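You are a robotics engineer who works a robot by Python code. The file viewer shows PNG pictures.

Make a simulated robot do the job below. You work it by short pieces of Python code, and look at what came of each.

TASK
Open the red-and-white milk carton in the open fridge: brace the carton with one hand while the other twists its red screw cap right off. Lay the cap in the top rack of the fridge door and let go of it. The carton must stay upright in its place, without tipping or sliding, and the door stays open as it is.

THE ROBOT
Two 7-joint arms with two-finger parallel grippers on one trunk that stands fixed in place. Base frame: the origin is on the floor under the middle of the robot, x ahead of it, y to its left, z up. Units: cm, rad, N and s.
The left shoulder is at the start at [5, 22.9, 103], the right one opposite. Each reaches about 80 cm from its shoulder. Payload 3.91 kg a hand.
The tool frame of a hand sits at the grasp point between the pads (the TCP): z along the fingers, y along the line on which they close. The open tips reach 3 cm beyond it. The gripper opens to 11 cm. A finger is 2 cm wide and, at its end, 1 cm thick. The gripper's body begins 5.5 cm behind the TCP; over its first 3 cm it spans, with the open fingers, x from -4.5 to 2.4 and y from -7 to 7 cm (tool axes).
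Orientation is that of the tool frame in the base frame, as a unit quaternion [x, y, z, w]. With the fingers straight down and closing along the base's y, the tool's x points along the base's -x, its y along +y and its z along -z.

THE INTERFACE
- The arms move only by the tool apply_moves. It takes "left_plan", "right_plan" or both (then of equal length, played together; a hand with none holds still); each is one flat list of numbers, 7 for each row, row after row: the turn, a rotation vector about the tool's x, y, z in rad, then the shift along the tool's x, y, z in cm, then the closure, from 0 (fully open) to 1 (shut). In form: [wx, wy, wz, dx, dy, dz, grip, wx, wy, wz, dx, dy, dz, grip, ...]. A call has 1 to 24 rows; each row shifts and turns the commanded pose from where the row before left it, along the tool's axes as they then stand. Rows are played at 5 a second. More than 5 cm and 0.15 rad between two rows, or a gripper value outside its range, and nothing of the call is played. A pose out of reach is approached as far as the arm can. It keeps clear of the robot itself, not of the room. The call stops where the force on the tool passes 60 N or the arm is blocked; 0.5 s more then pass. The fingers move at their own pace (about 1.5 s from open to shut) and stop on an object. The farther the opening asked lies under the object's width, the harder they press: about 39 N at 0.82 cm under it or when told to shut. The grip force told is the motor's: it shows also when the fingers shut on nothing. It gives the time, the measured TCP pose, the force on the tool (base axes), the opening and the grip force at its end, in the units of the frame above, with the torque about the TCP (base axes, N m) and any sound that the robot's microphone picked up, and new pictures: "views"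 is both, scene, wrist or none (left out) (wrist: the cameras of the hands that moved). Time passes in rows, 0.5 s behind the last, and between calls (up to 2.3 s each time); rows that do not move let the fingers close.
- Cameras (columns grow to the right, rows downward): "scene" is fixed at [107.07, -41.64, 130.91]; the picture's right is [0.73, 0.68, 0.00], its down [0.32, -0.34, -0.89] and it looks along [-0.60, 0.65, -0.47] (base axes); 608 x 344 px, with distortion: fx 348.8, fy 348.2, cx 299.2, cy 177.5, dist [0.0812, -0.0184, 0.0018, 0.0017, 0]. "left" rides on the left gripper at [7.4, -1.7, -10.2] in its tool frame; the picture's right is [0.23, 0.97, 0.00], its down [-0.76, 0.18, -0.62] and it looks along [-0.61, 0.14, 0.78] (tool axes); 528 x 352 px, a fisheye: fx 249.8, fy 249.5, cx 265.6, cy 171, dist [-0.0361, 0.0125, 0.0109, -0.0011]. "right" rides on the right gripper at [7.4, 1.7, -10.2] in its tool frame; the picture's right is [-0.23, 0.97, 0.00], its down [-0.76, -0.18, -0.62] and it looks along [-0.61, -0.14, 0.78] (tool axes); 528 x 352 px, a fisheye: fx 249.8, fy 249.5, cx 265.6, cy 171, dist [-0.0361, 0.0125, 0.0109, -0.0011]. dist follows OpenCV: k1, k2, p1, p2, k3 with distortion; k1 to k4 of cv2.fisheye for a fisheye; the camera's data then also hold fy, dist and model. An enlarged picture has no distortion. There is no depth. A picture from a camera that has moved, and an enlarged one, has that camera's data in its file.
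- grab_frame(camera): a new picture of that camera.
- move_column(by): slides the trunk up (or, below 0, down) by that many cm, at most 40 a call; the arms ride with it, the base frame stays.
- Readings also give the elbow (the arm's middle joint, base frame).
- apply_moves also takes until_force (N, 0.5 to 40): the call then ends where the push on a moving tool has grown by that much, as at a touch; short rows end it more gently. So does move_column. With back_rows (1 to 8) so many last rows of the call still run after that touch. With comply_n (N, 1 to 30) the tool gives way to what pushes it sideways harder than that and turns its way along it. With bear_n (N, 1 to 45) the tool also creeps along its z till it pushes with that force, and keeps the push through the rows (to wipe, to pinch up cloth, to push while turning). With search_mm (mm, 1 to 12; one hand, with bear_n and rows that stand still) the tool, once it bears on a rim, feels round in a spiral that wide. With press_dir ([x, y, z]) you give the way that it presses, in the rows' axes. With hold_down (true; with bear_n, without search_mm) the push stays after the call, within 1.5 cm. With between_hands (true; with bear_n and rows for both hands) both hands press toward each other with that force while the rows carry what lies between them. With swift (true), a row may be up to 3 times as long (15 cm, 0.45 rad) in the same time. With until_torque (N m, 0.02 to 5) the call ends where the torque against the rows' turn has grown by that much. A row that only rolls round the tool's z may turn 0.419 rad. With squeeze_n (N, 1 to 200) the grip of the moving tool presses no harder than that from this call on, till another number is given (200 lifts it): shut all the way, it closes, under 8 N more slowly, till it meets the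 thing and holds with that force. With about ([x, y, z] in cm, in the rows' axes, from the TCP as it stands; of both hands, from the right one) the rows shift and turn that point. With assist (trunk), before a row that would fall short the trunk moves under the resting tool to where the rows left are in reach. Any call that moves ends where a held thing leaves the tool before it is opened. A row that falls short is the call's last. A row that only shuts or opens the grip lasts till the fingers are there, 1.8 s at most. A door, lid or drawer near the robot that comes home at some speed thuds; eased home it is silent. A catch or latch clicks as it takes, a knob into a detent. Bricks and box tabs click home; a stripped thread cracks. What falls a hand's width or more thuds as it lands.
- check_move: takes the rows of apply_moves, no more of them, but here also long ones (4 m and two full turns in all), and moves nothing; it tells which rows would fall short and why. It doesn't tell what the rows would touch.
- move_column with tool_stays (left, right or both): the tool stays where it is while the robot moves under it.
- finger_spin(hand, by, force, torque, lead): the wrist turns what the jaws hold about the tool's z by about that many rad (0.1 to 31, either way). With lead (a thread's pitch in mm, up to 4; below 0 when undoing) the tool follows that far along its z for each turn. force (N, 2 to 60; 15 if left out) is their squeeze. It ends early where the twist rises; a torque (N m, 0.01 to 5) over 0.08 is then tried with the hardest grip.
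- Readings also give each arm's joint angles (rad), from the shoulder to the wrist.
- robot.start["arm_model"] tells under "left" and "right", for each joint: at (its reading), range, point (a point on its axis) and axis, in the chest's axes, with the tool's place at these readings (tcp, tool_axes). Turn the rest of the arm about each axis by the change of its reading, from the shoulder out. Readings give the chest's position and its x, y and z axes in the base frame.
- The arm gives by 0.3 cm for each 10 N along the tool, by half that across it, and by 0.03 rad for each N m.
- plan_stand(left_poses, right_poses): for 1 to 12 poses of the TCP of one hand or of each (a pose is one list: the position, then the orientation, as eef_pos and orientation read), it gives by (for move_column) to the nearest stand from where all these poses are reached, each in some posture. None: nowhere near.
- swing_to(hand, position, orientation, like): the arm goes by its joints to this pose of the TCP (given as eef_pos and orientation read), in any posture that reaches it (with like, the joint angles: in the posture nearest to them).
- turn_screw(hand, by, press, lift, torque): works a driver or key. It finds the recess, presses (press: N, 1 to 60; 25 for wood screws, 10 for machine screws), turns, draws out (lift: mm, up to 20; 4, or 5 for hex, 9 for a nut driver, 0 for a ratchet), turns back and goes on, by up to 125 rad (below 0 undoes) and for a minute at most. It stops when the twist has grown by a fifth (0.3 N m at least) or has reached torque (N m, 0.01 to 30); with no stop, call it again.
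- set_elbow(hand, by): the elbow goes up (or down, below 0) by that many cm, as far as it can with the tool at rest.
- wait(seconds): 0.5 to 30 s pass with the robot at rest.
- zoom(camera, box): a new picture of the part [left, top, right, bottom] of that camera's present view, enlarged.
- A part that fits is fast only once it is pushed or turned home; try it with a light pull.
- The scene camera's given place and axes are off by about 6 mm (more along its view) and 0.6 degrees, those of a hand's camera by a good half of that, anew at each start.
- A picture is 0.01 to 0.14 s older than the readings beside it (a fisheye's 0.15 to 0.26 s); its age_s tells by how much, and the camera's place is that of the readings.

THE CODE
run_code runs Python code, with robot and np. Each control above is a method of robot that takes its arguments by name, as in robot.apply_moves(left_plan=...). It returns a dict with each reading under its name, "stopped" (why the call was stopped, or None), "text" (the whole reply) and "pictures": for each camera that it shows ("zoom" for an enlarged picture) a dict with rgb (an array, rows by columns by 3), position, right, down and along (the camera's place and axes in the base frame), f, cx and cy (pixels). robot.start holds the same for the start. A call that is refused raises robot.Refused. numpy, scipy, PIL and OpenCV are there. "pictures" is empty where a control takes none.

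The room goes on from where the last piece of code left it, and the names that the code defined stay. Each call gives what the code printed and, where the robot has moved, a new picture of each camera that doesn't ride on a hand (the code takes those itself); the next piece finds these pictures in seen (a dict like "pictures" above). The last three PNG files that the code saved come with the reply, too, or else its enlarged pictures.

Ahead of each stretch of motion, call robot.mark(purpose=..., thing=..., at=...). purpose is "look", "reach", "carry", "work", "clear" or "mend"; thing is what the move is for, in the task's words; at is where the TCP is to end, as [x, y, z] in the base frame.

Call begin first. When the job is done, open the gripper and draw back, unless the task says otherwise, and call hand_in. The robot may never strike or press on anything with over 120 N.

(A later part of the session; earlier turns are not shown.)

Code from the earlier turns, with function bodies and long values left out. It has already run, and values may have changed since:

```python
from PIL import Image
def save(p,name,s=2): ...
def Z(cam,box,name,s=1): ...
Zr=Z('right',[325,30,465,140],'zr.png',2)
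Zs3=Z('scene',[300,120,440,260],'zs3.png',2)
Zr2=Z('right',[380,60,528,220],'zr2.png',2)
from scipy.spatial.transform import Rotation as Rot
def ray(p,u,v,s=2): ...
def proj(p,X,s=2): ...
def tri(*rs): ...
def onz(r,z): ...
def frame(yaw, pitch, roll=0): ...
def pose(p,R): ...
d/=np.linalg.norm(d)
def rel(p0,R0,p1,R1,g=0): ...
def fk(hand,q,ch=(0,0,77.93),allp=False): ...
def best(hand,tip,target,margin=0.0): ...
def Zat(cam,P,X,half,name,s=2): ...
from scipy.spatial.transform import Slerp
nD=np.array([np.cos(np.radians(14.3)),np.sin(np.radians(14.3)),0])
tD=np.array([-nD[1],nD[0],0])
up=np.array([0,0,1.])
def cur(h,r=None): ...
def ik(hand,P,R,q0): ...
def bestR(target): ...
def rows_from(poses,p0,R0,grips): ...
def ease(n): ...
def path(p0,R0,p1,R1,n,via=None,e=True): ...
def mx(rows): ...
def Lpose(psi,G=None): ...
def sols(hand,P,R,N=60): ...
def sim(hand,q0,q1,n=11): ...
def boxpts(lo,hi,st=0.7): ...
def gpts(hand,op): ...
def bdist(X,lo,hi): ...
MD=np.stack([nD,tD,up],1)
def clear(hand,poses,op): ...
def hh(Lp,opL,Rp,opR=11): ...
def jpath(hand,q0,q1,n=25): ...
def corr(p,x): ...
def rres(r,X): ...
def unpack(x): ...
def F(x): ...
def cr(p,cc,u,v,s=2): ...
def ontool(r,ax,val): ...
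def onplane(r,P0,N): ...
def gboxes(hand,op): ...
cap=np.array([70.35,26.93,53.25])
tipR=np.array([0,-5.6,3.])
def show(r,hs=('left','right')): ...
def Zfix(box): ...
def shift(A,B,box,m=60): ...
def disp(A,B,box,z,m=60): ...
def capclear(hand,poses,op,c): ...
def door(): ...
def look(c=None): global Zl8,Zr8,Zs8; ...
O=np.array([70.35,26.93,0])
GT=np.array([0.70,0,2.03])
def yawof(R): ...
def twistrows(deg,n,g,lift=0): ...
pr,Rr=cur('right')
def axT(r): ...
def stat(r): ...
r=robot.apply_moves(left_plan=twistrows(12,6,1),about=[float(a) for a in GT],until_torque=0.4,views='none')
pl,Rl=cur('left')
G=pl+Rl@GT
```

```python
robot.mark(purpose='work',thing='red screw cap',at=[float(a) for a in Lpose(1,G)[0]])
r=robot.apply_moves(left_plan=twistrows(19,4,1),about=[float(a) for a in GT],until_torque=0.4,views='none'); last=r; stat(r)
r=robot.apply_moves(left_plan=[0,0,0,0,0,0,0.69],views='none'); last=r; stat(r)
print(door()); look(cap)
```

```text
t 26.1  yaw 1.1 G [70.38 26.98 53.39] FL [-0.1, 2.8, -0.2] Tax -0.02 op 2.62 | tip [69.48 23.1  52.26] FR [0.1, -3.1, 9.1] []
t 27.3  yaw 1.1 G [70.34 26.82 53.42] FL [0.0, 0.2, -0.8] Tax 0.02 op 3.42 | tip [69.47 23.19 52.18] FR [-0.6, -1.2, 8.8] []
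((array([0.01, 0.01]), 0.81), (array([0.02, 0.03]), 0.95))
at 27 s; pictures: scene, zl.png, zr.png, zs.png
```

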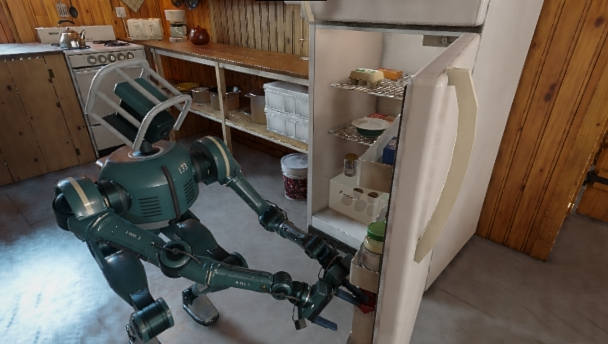

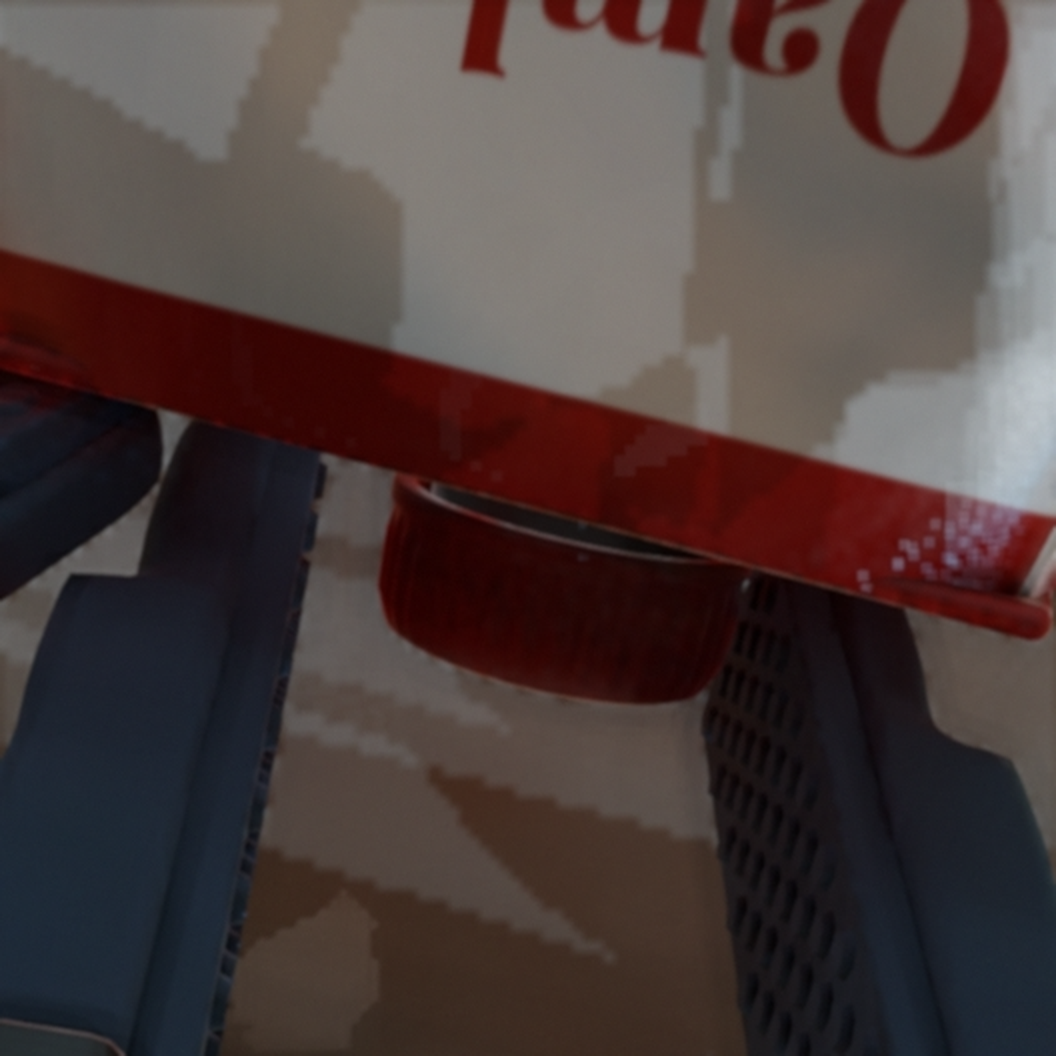

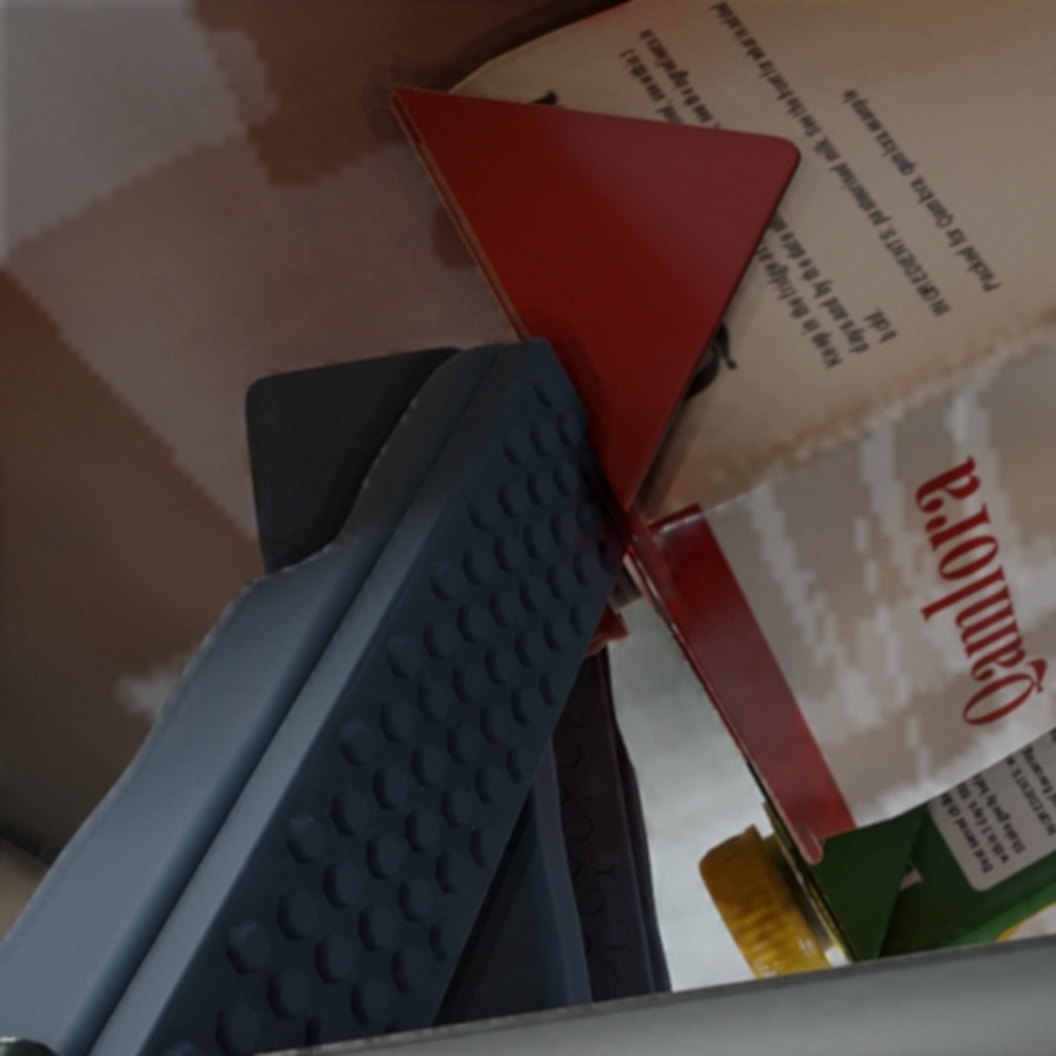

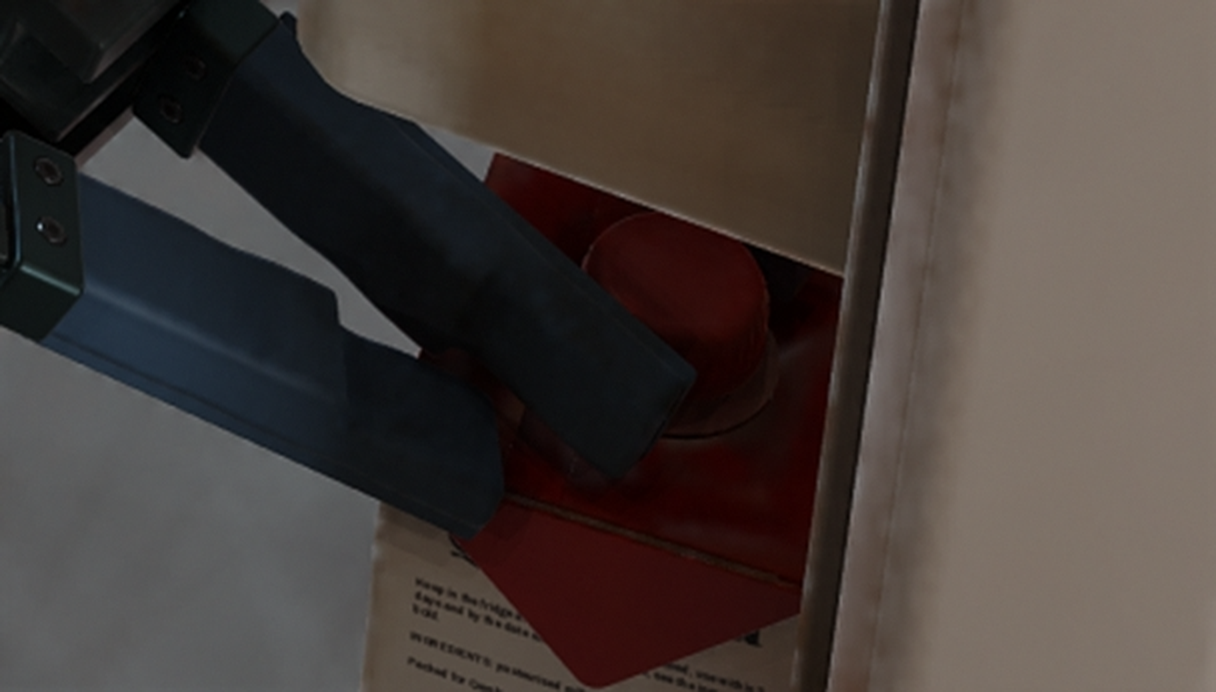

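```python
AX=np.array([70.36,27.03,53.42]); GO=0.68
def back(psi0=-40):
    global last
    pl,Rl=cur('left'); y0=yawof(Rl); G0=pl+Rl@GT; n=int(np.ceil(abs(y0-psi0)/8.4))
    ps=[Lpose(y0+(psi0-y0)*(i+1)/n,G0+(AX-G0)*min(1,(i+1)/2)) for i in range(n)]
    return rows_from(ps,pl,Rl,[GO]*n),ps[-1]
def fwd(p0,psi0=-40,psi1=1,lift=0.06):
    n=int(np.ceil(abs(psi1-psi0)/8.4))
    ps=[Lpose(psi0+(psi1-psi0)*(i+1)/n,AX+up*lift*(i+1)/n) for i in range(n)]
    return rows_from(ps,*p0,[1]*n),ps[-1]
rb,pb=back(); print(mx(rb))
robot.mark(purpose='reach',thing='red screw cap',at=[float(a) for a in pb[0]])
r=robot.apply_moves(left_plan=rb,views='none'); last=r; stat(r)
L=robot.grab_frame(camera='left')['pictures']['left']; Zb=Zat('left',L,cap,65,'zb.png')
rf,pf=fwd(pb)
robot.mark(purpose='work',thing='red screw cap',at=[float(a) for a in pf[0]])
r=robot.apply_moves(left_plan=[0,0,0,0,0,0,1]+rf,squeeze_n=16,views='none'); last=r; stat(r)
print(door())
L=robot.grab_frame(camera='left')['pictures']['left']; Zl8=Zat('left',L,cap,65,'zl.png'); Zs8=Zfix([335,280,395,314]); save(Zs8,'zs.png')
```

```text
(np.float64(0.143), np.float64(0.35))
t 29.3  yaw -40.1 G [70.33 27.13 53.4 ] FL [0.0, -0.4, 0.3] Tax 0.01 op 3.49 | tip [69.41 23.19 52.17] FR [1.0, -1.7, 11.0] []
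t 32.4  yaw 1.0 G [70.38 27.07 53.5 ] FL [1.6, 0.2, -0.4] Tax -0.03 op 2.65 | tip [69.41 23.22 52.17] FR [-0.9, 0.0, 9.3] []
((array([ 0.15, -0.05]), 0.76), (array([0.15, 0.02]), 0.91))
at 32 s; pictures: scene, zb.png, zl.png, zs.png
```

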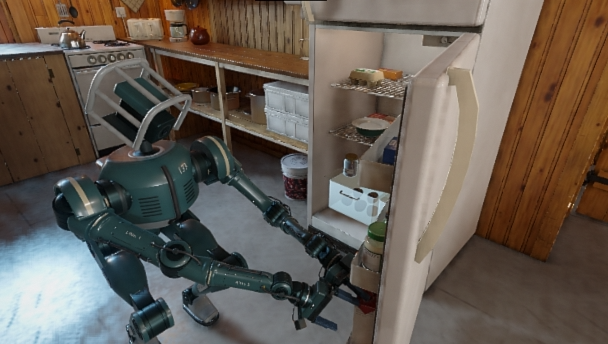

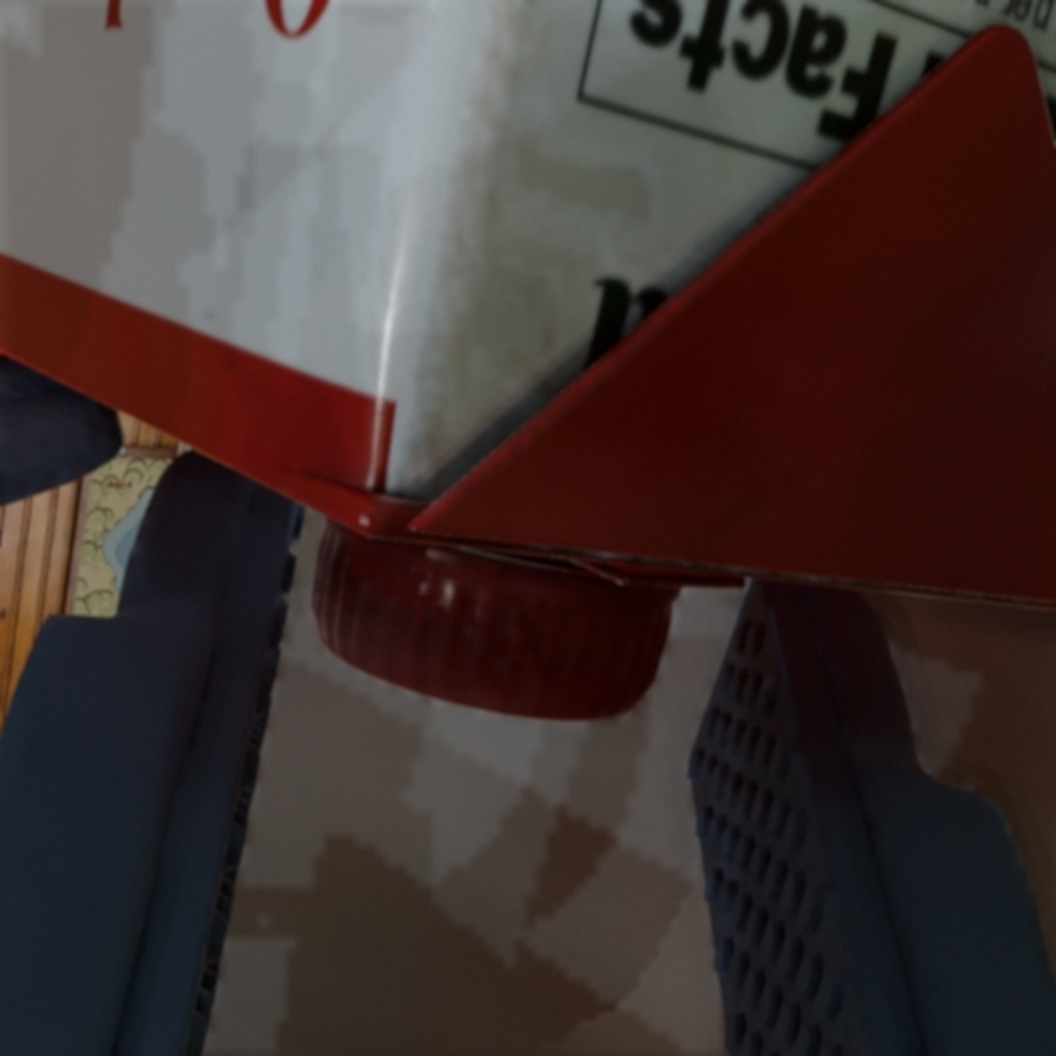

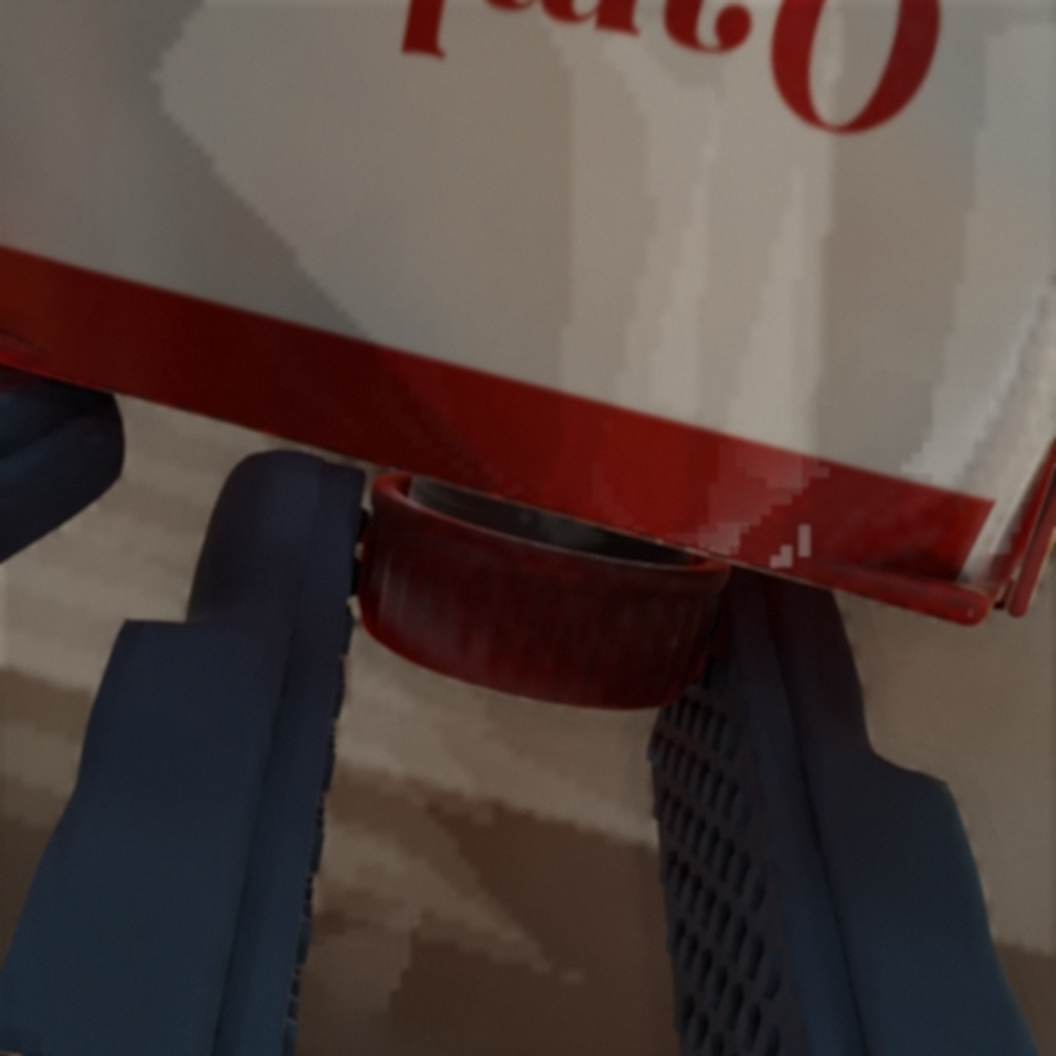

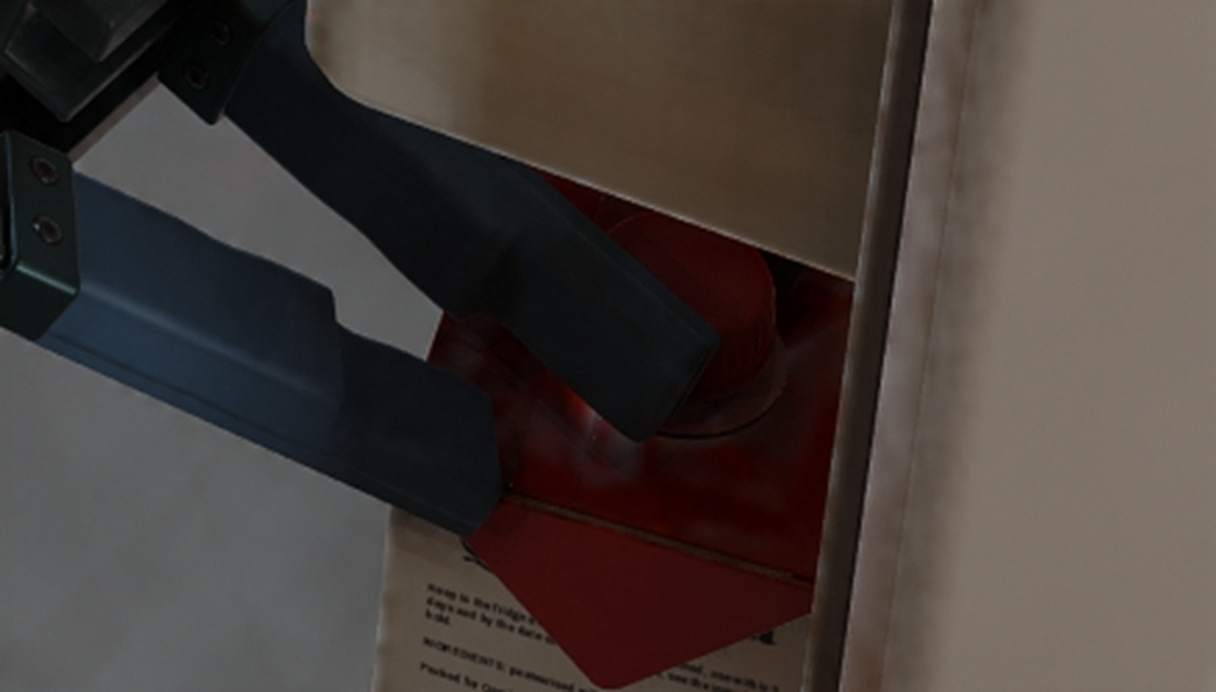

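```python
AX=np.array([70.29,27.0,53.44]); NS=2
def stroke(lift=0.14,dz=0.035):
    global last,NS,AX
    rb,pb=back(); rf,pf=fwd(pb,lift=lift)
    robot.mark(purpose='work',thing='red screw cap',at=[float(a) for a in pf[0]])
    r=robot.apply_moves(left_plan=[0,0,0,0,0,0,GO]+rb+[0,0,0,0,0,0,1]+rf,views='none'); last=r; NS+=1; print(NS,end=' '); stat(r)
    AX=AX+up*dz
    return r
def lshot():
    return robot.zoom(camera='left',box=[190,75,330,215])['pictures']['zoom']
shots=[]
for i in range(3):
    r=stroke(); shots.append(lshot())
    if r['stopped'] or r['right_wrist_force'][2]<4 or np.linalg.norm(r['left_wrist_force'])>9: break
def strip(sh,name='strip.png'): Image.fromarray(np.hstack([np.clip(p['rgb'].astype(float)*1.6,0,255).astype(np.uint8) for p in sh])).save(name)
print(door()); strip(shots); Zs8=Zfix([335,280,395,314]); save(Zs8,'zs.png')
```

```text
3 t 38.9  yaw 1.2 G [70.34 27.03 53.4 ] FL [-0.8, 2.3, 0.1] Tax -0.0 op 2.65 | tip [69.49 23.18 52.17] FR [1.4, -1.0, 9.5] []
4 t 44.9  yaw 1.0 G [70.25 27.12 53.74] FL [0.2, 1.7, -1.7] Tax -0.05 op 2.63 | tip [69.32 23.25 52.28] FR [-0.7, -0.5, 8.4] []
5 t 50.6  yaw 0.9 G [70.38 27.05 53.58] FL [1.0, 2.3, -0.3] Tax -0.02 op 2.66 | tip [69.39 23.32 52.31] FR [-1.0, -0.2, 8.6] []
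((array([-0.02, -0.01]), 0.81), (array([-0.02, -0.02]), 0.95))
at 51 s; pictures: scene, strip.png, zs.png
```

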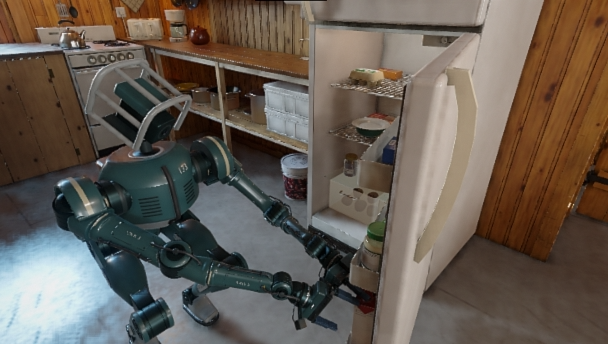

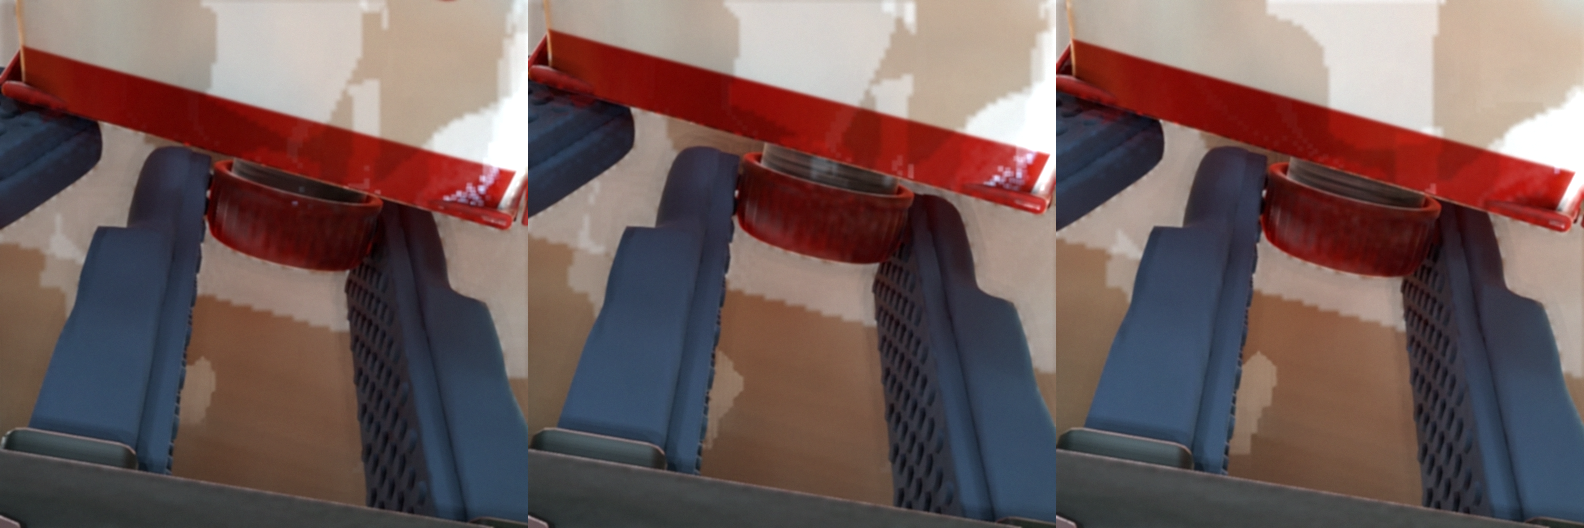

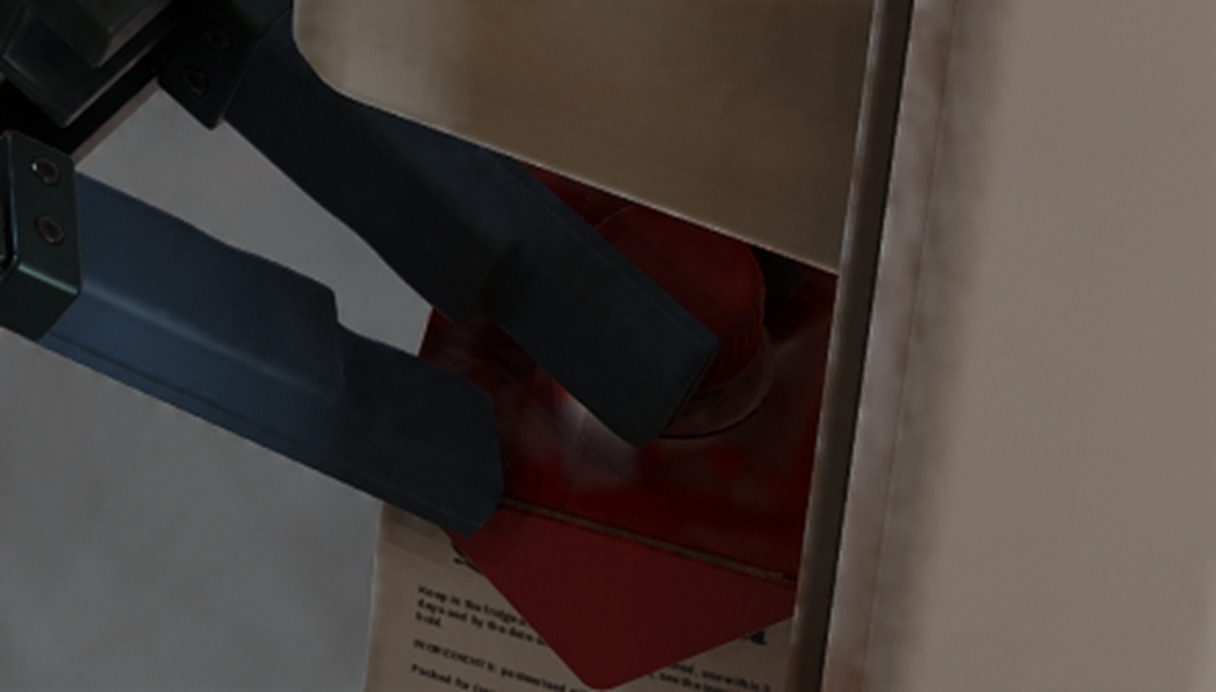

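```python
CMD=Lpose(1,AX+up*(0.14-0.035))
def stroke(lift=0.3,dz=0.035,adj=np.zeros(3)):
    global last,NS,AX,CMD
    AX=AX+adj
    p0,R0=CMD; G0=p0+R0@GT; n=5
    ps=[Lpose(1+(-41)*(i+1)/n,G0+(AX-G0)*min(1,(i+1)/2)) for i in range(n)]
    rb=rows_from(ps,p0,R0,[GO]*n); rf,pf=fwd(ps[-1],lift=lift)
    robot.mark(purpose='work',thing='red screw cap',at=[float(a) for a in pf[0]])
    r=robot.apply_moves(left_plan=[0,0,0,0,0,0,GO]+rb+[0,0,0,0,0,0,1]+rf,views='none'); last=r; NS+=1; print(NS,'want',AX+up*lift,end=' '); stat(r)
    CMD=pf; AX=AX+up*dz
    return r
shots=shots[-1:]
for i in range(2):
    r=stroke(); shots.append(lshot())
    if r['stopped'] or r['right_wrist_force'][2]<4 or np.linalg.norm(r['left_wrist_force'])>9 or r['left_wrist_force'][2]>-0.8: break
print(door()); strip(shots); Zs8=Zfix([335,280,395,314]); save(Zs8,'zs.png')
```

```text
6 want [70.29 27.   53.84] t 56.4  yaw 1.4 G [70.35 27.07 53.57] FL [1.3, 3.7, -2.8] Tax -0.09 op 2.64 | tip [69.38 23.32 52.31] FR [-0.6, -1.0, 10.2] []
7 want [70.29 27.   53.88] t 62.6  yaw 1.1 G [70.32 27.07 53.84] FL [1.4, 1.9, -2.5] Tax -0.03 op 2.64 | tip [69.22 23.3  52.29] FR [-1.8, -0.6, 9.8] []
((array([-0.44,  0.08]), 0.76), (array([-0.46, -0.04]), 0.77))
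at 63 s; pictures: scene, strip.png, zs.png
```

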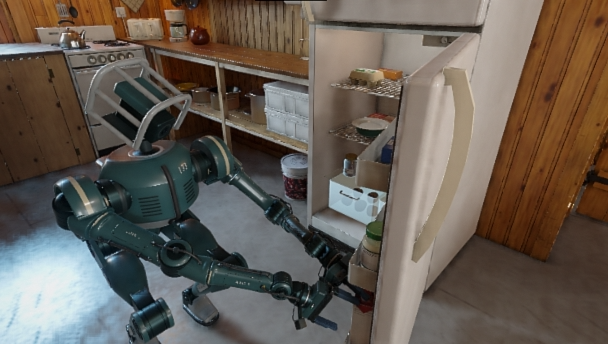

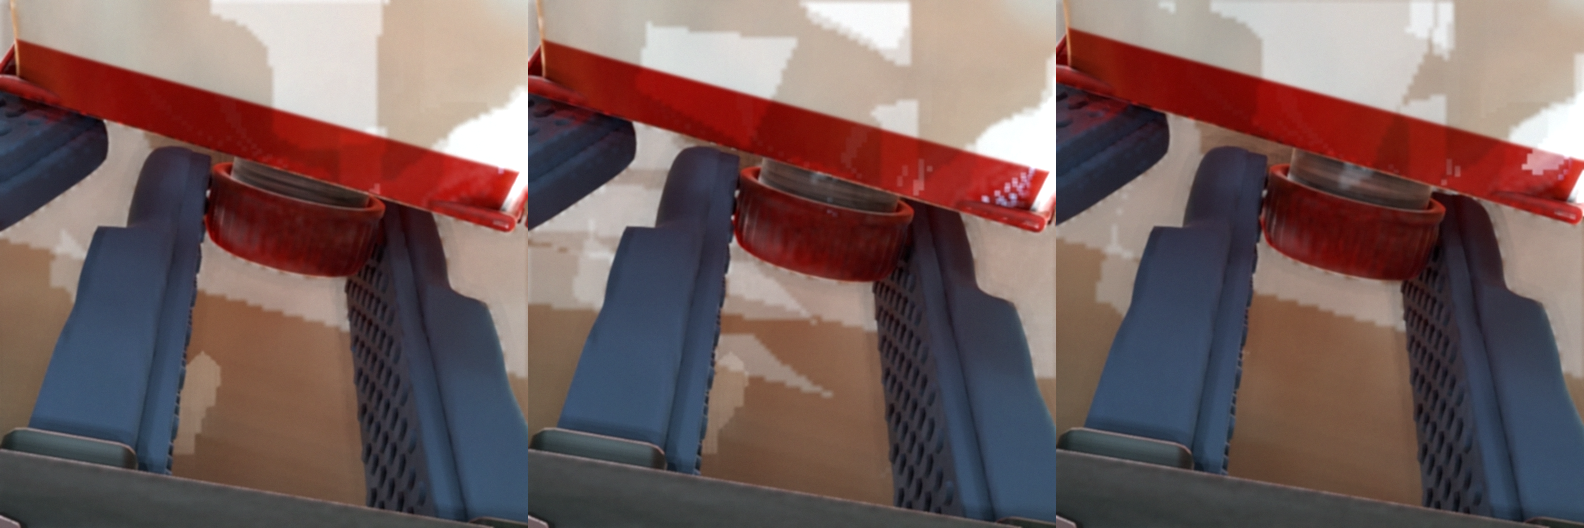

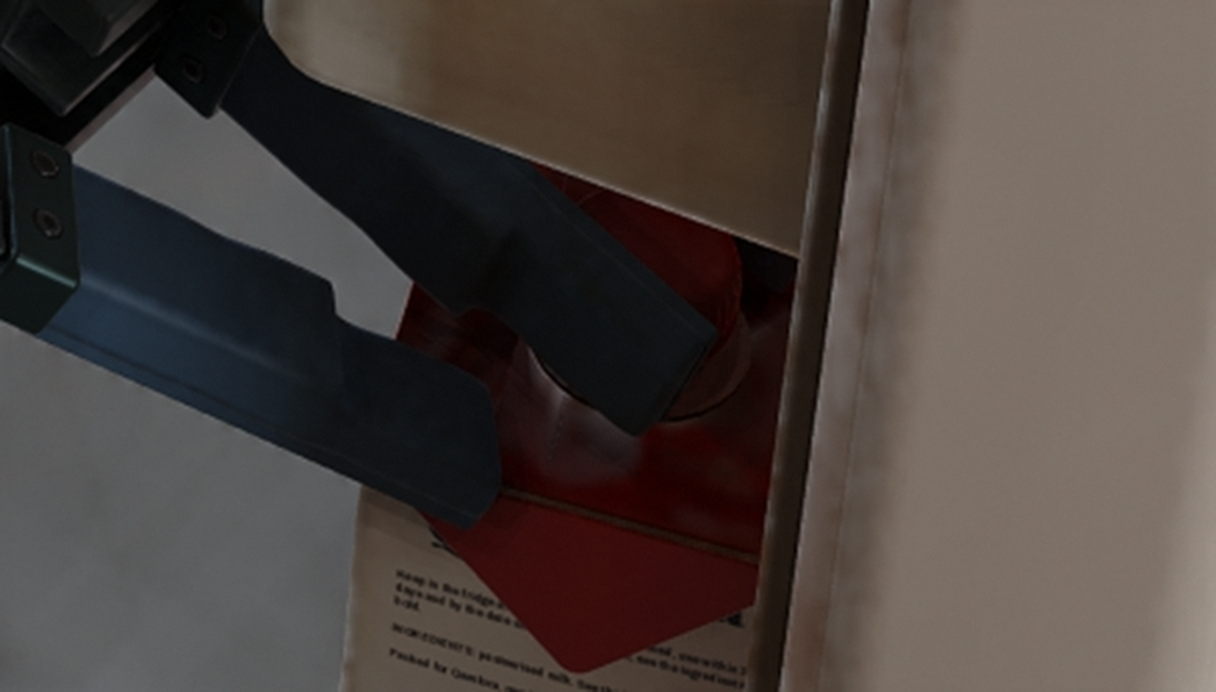

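```python
GO=0.668
shots=shots[-1:]
r=stroke(adj=np.array([0.04,0.2,0.05])); shots.append(lshot())
print(door()); strip(shots); Zs8=Zfix([335,280,395,314]); save(Zs8,'zs.png')
```

```text
8 want [70.33 27.2  53.96] t 69.3  yaw 0.8 G [70.38 27.17 53.98] FL [-0.7, 0.3, 0.7] Tax 0.02 op 2.64 | tip [69.23 23.3  52.26] FR [-0.5, -0.6, 10.3] []
((array([-0.35,  0.06]), 0.77), (array([-0.34, -0.04]), 0.78))
at 69 s; pictures: scene, strip.png, zs.png
```

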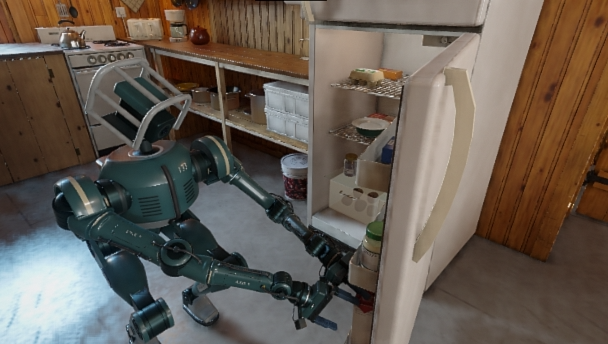

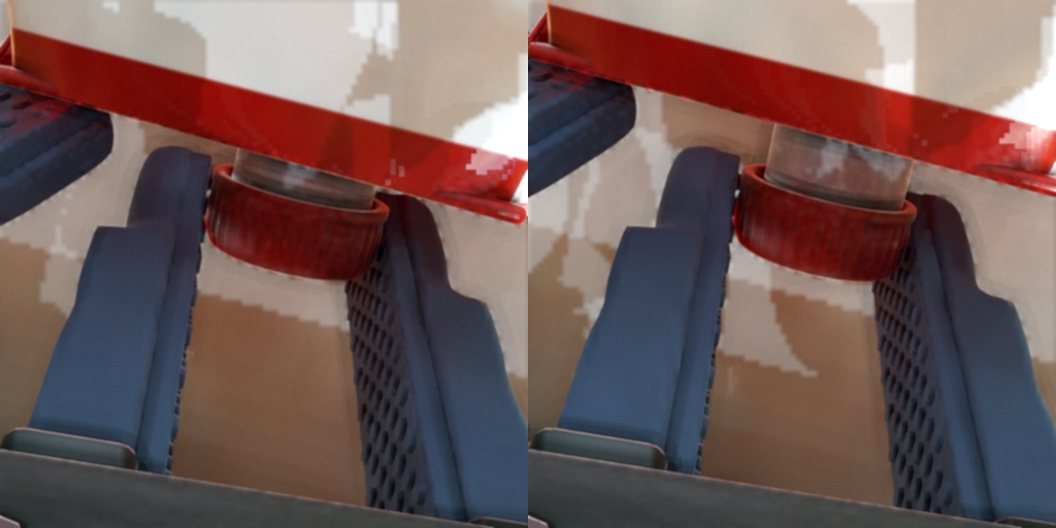

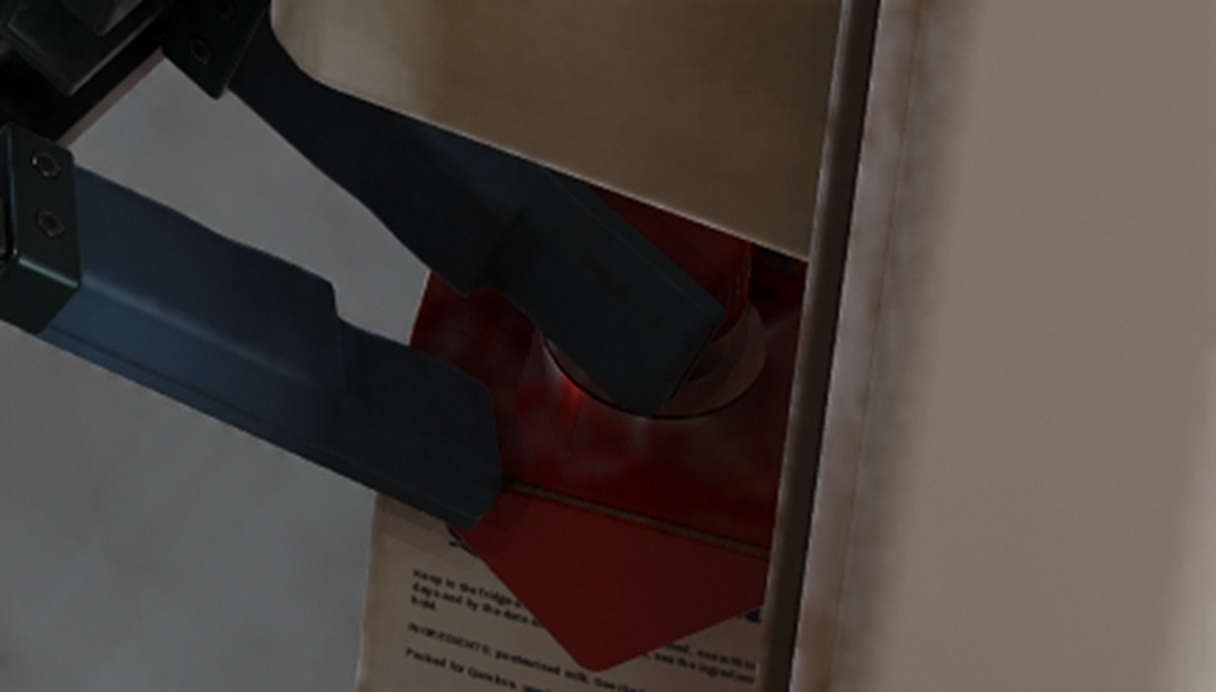

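```python
pl,Rl=cur('left')
robot.mark(purpose='carry',thing='red screw cap',at=[float(a) for a in pl+1.2*up])
r=robot.apply_moves(left_plan=twistrows(0,4,1,lift=1.2),until_force=4,views='none'); last=r; stat(r)
shots=[shots[-1],lshot()]; strip(shots); print(door()); Zs8=Zfix([335,280,395,314]); save(Zs8,'zs.png')
```

```text
t 71.1  yaw 0.8 G [70.26 26.96 55.17] FL [-0.8, 0.5, 0.3] Tax -0.03 op 2.64 | tip [69.23 23.32 52.25] FR [0.3, 0.6, 8.7] []
((array([-0.36,  0.06]), 0.73), (array([-0.35, -0.05]), 0.8))
at 71 s; pictures: scene, strip.png, zs.png
```

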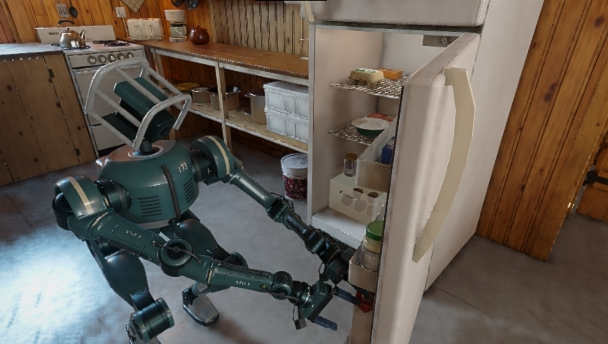

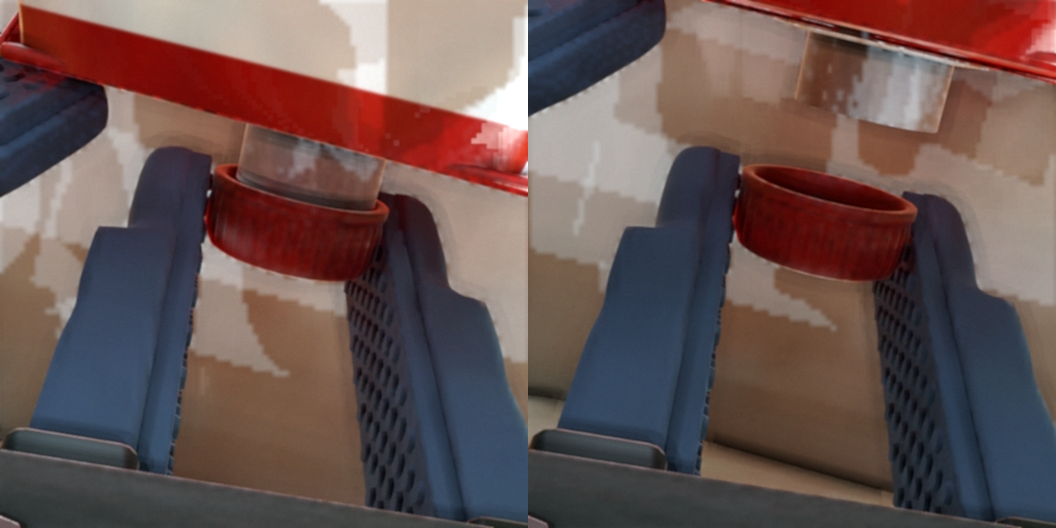

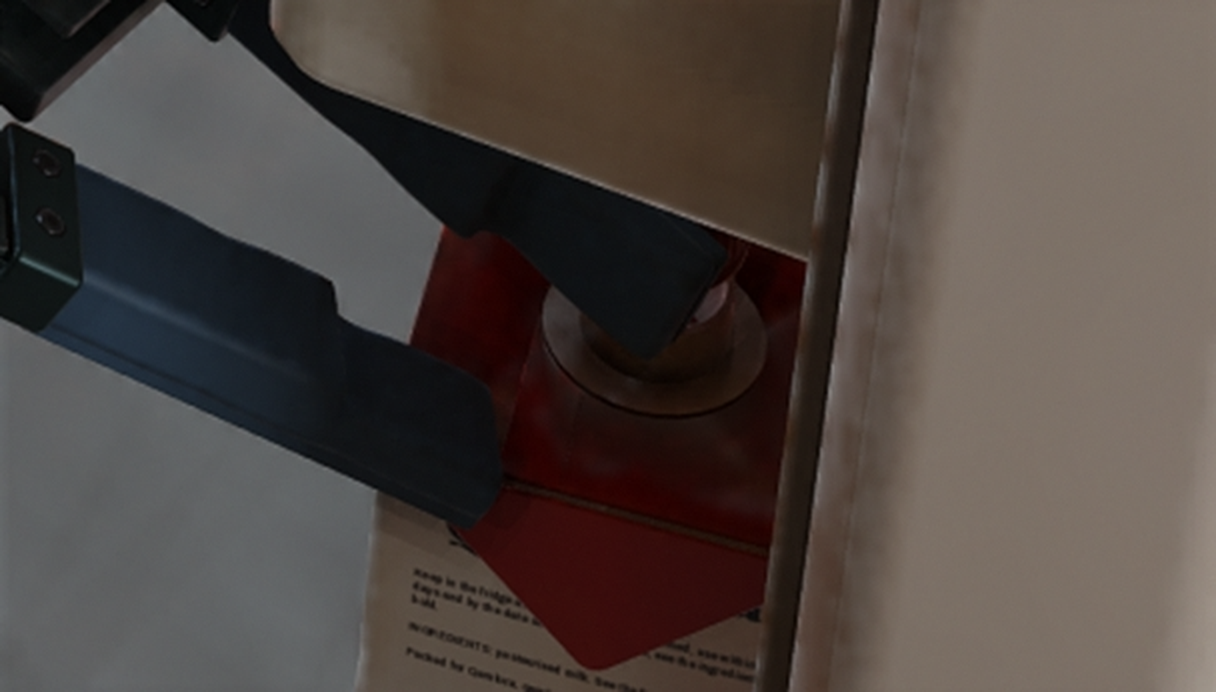

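```python
for nm,rs in [('butter top near-front',(cr(Zs3,'s',678,141),cr(Zr2,'r',686,901))),('butter top far-front',(cr(Zs3,'s',728,83),cr(Zr2,'r',840,853))),('rack top corner',(cr(Zs3,'s',560,192),cr(Zr2,'r',505,924))),('rack bottom',(cr(Zs3,'s',552,318),cr(Zr,'r',520,985)))]:
    X,e=tri(*rs); print(nm,(X-O)@MD,e)
pl,Rl=cur('left'); pr,Rr=cur('right')
n=12
PRo=pr-15*d+np.array([0,-2,1.0])
pathR=[(pr+0.35*up,Rr),(pr+0.9*up,Rr)]+path(pr+0.9*up,Rr,PRo,Rr,n-2,via=pr+2.2*up-2.5*d)
PLo=pl+np.array([-17,6,3.0]); RLo=frame(10,35,180)
sl=Slerp([0,1],Rot.from_matrix([Rl,RLo])); pp=path(pl,Rl,PLo,Rl,n,via=pl+np.array([-9,3,0]))
pathL=[(p_,sl(np.clip((i-3)/(n-4),0,1)).as_matrix()) for i,(p_,_) in enumerate(pp)]
O=np.array([70.35,26.93,0])-0.33*nD
print([min(hh(a,2.65,b)) for a,b in zip(pathL,pathR)])
print(clear('left',pathL,2.65)); print(clear('right',pathR[1:],11))
print('rise',clear('left',[(PLo+up*z,RLo) for z in range(0,34,2)],2.65),clear('right',[(PRo+up*z,Rr) for z in range(0,34,2)],11))
rL=rows_from(pathL,pl,Rl,[1]*n); rR=rows_from(pathR,pr,Rr,[0]*n); print(mx(rL),mx(rR),robot.check_move(left_plan=rL,right_plan=rR)['text'])
RP=frame(14.3,70,180); tipL=np.array([1,0,3.])
for t_ in [20,26]:
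    PP=O+0.6*nD+t_*tD+92.6*up-RP@tipL; print(PP,robot.plan_stand(left_poses=[pose(PP,RP),pose(PP+9*up,RP)])['text'])
```

```text
butter top near-front [-1.1   4.59 98.51] [1.11 1.11]
butter top far-front [-1.12 13.5  98.47] [0.96 0.96]
rack top corner [-3.68 -6.8  98.7 ] [0.06 0.06]
rack bottom [-3.55 -6.74 92.24] [0.08 0.08]
[1.4, 1.1, 2.0, 3.4, 4.8, 6.3, 7.9, 9.7, 11.5, 13.3, 14.9, 16.1]
{'lowrack': 15.5, 'midrack': 2.0, 'midstuff': 7.1, 'toprack': 28.8, 'door': 3.3, 'milk': 2.3, 'juice': 3.7, 'juicecap': 5.4}
{'lowrack': 6.0, 'midrack': 4.7, 'midstuff': 11.5, 'toprack': 31.5, 'door': 5.5, 'milk': 0.9, 'juice': 10.8, 'juicecap': 12.6}
rise {'lowrack': 22.3, 'midrack': 9.5, 'midstuff': 9.9, 'toprack': 9.3, 'door': 17.9, 'milk': 12.8, 'juice': 11.7, 'juicecap': 12.6} {'lowrack': 20.1, 'midrack': 11.2, 'midstuff': 13.5, 'toprack': 10.9, 'door': 19.1, 'milk': 15.0, 'juice': 22.4, 'juicecap': 24.7}
(np.float64(0.044), np.float64(1.9)) (np.float64(0.0), np.float64(2.38)) every row is in reach
[65.59 46.36 95.76] by: None
[64.11 52.17 95.76] by: None
at 71 s; pictures: scene
```

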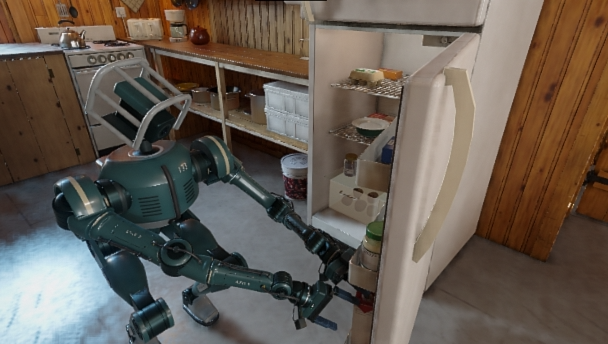

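```python
robot.mark(purpose='carry',thing='red screw cap',at=[float(a) for a in PLo])
r=robot.apply_moves(left_plan=rL,right_plan=rR,views='none'); last=r; show(r)
print(door()); Zs8=Zfix([335,280,395,314]); save(Zs8,'zs.png')
R4=robot.grab_frame(camera='right')['pictures']['right']; Zr9=Zat('right',R4,cap-7*up,85,'zr.png')
pl,Rl=cur('left'); ql=np.array(last['left_joint angles'])
RP=frame(14.3,68,180); PP=O+0.7*nD+22*tD+92.6*up-RP@tipL
for ch in [108,112,116]:
    CH=np.array([0,0,ch*1.0]); print(ch,ik('left',PP,RP,ql),ik('left',PP+8*up,RP,ql))
```

```text
t 74.5 stopped None
left [51.82 32.98 59.37] F [0.0, 0.6, 0.4] T [0.02, -0.01, 0.02] open 2.64 grip 14.1 q [ 0.34  0.89 -0.33  2.12  0.35 -1.28  0.82]
right [53.76  9.34 54.61] F [0.4, 0.0, -0.6] T [-0.01, 0.03, 0.0] open 11.02 grip 0.1 q [ 1.06  0.28 -1.39  1.64  0.36 -0.82 -0.69]
["left joints allow a turn about the tool's z of: [4.363, -1.745]", "right joints allow a turn about the tool's z of: [1.222, -4.014]"]
((array([-0.37,  0.05]), 0.86), (array([-0.4 , -0.03]), 0.76))
108 (array([ 1.31,  0.58, -0.38,  0.72,  0.56, -1.6 ,  0.03]), np.float64(0.00013407284413234982)) (array([ 1.54,  0.53, -0.4 ,  0.56,  0.49, -1.67, -0.03]), np.float64(0.00020276049053889153))
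112 (array([ 1.22,  0.59, -0.38,  0.75,  0.57, -1.53,  0.04]), np.float64(0.00012507094752612486)) (array([ 1.42,  0.56, -0.39,  0.67,  0.53, -1.64,  0.  ]), np.float64(0.0001546434809274335))
116 (array([ 1.15,  0.58, -0.37,  0.75,  0.58, -1.46,  0.04]), np.float64(0.00012389686388587966)) (array([ 1.31,  0.58, -0.38,  0.72,  0.56, -1.6 ,  0.03]), np.float64(0.00013407284413234982))
at 75 s; pictures: scene, zs.png, zr.png
```

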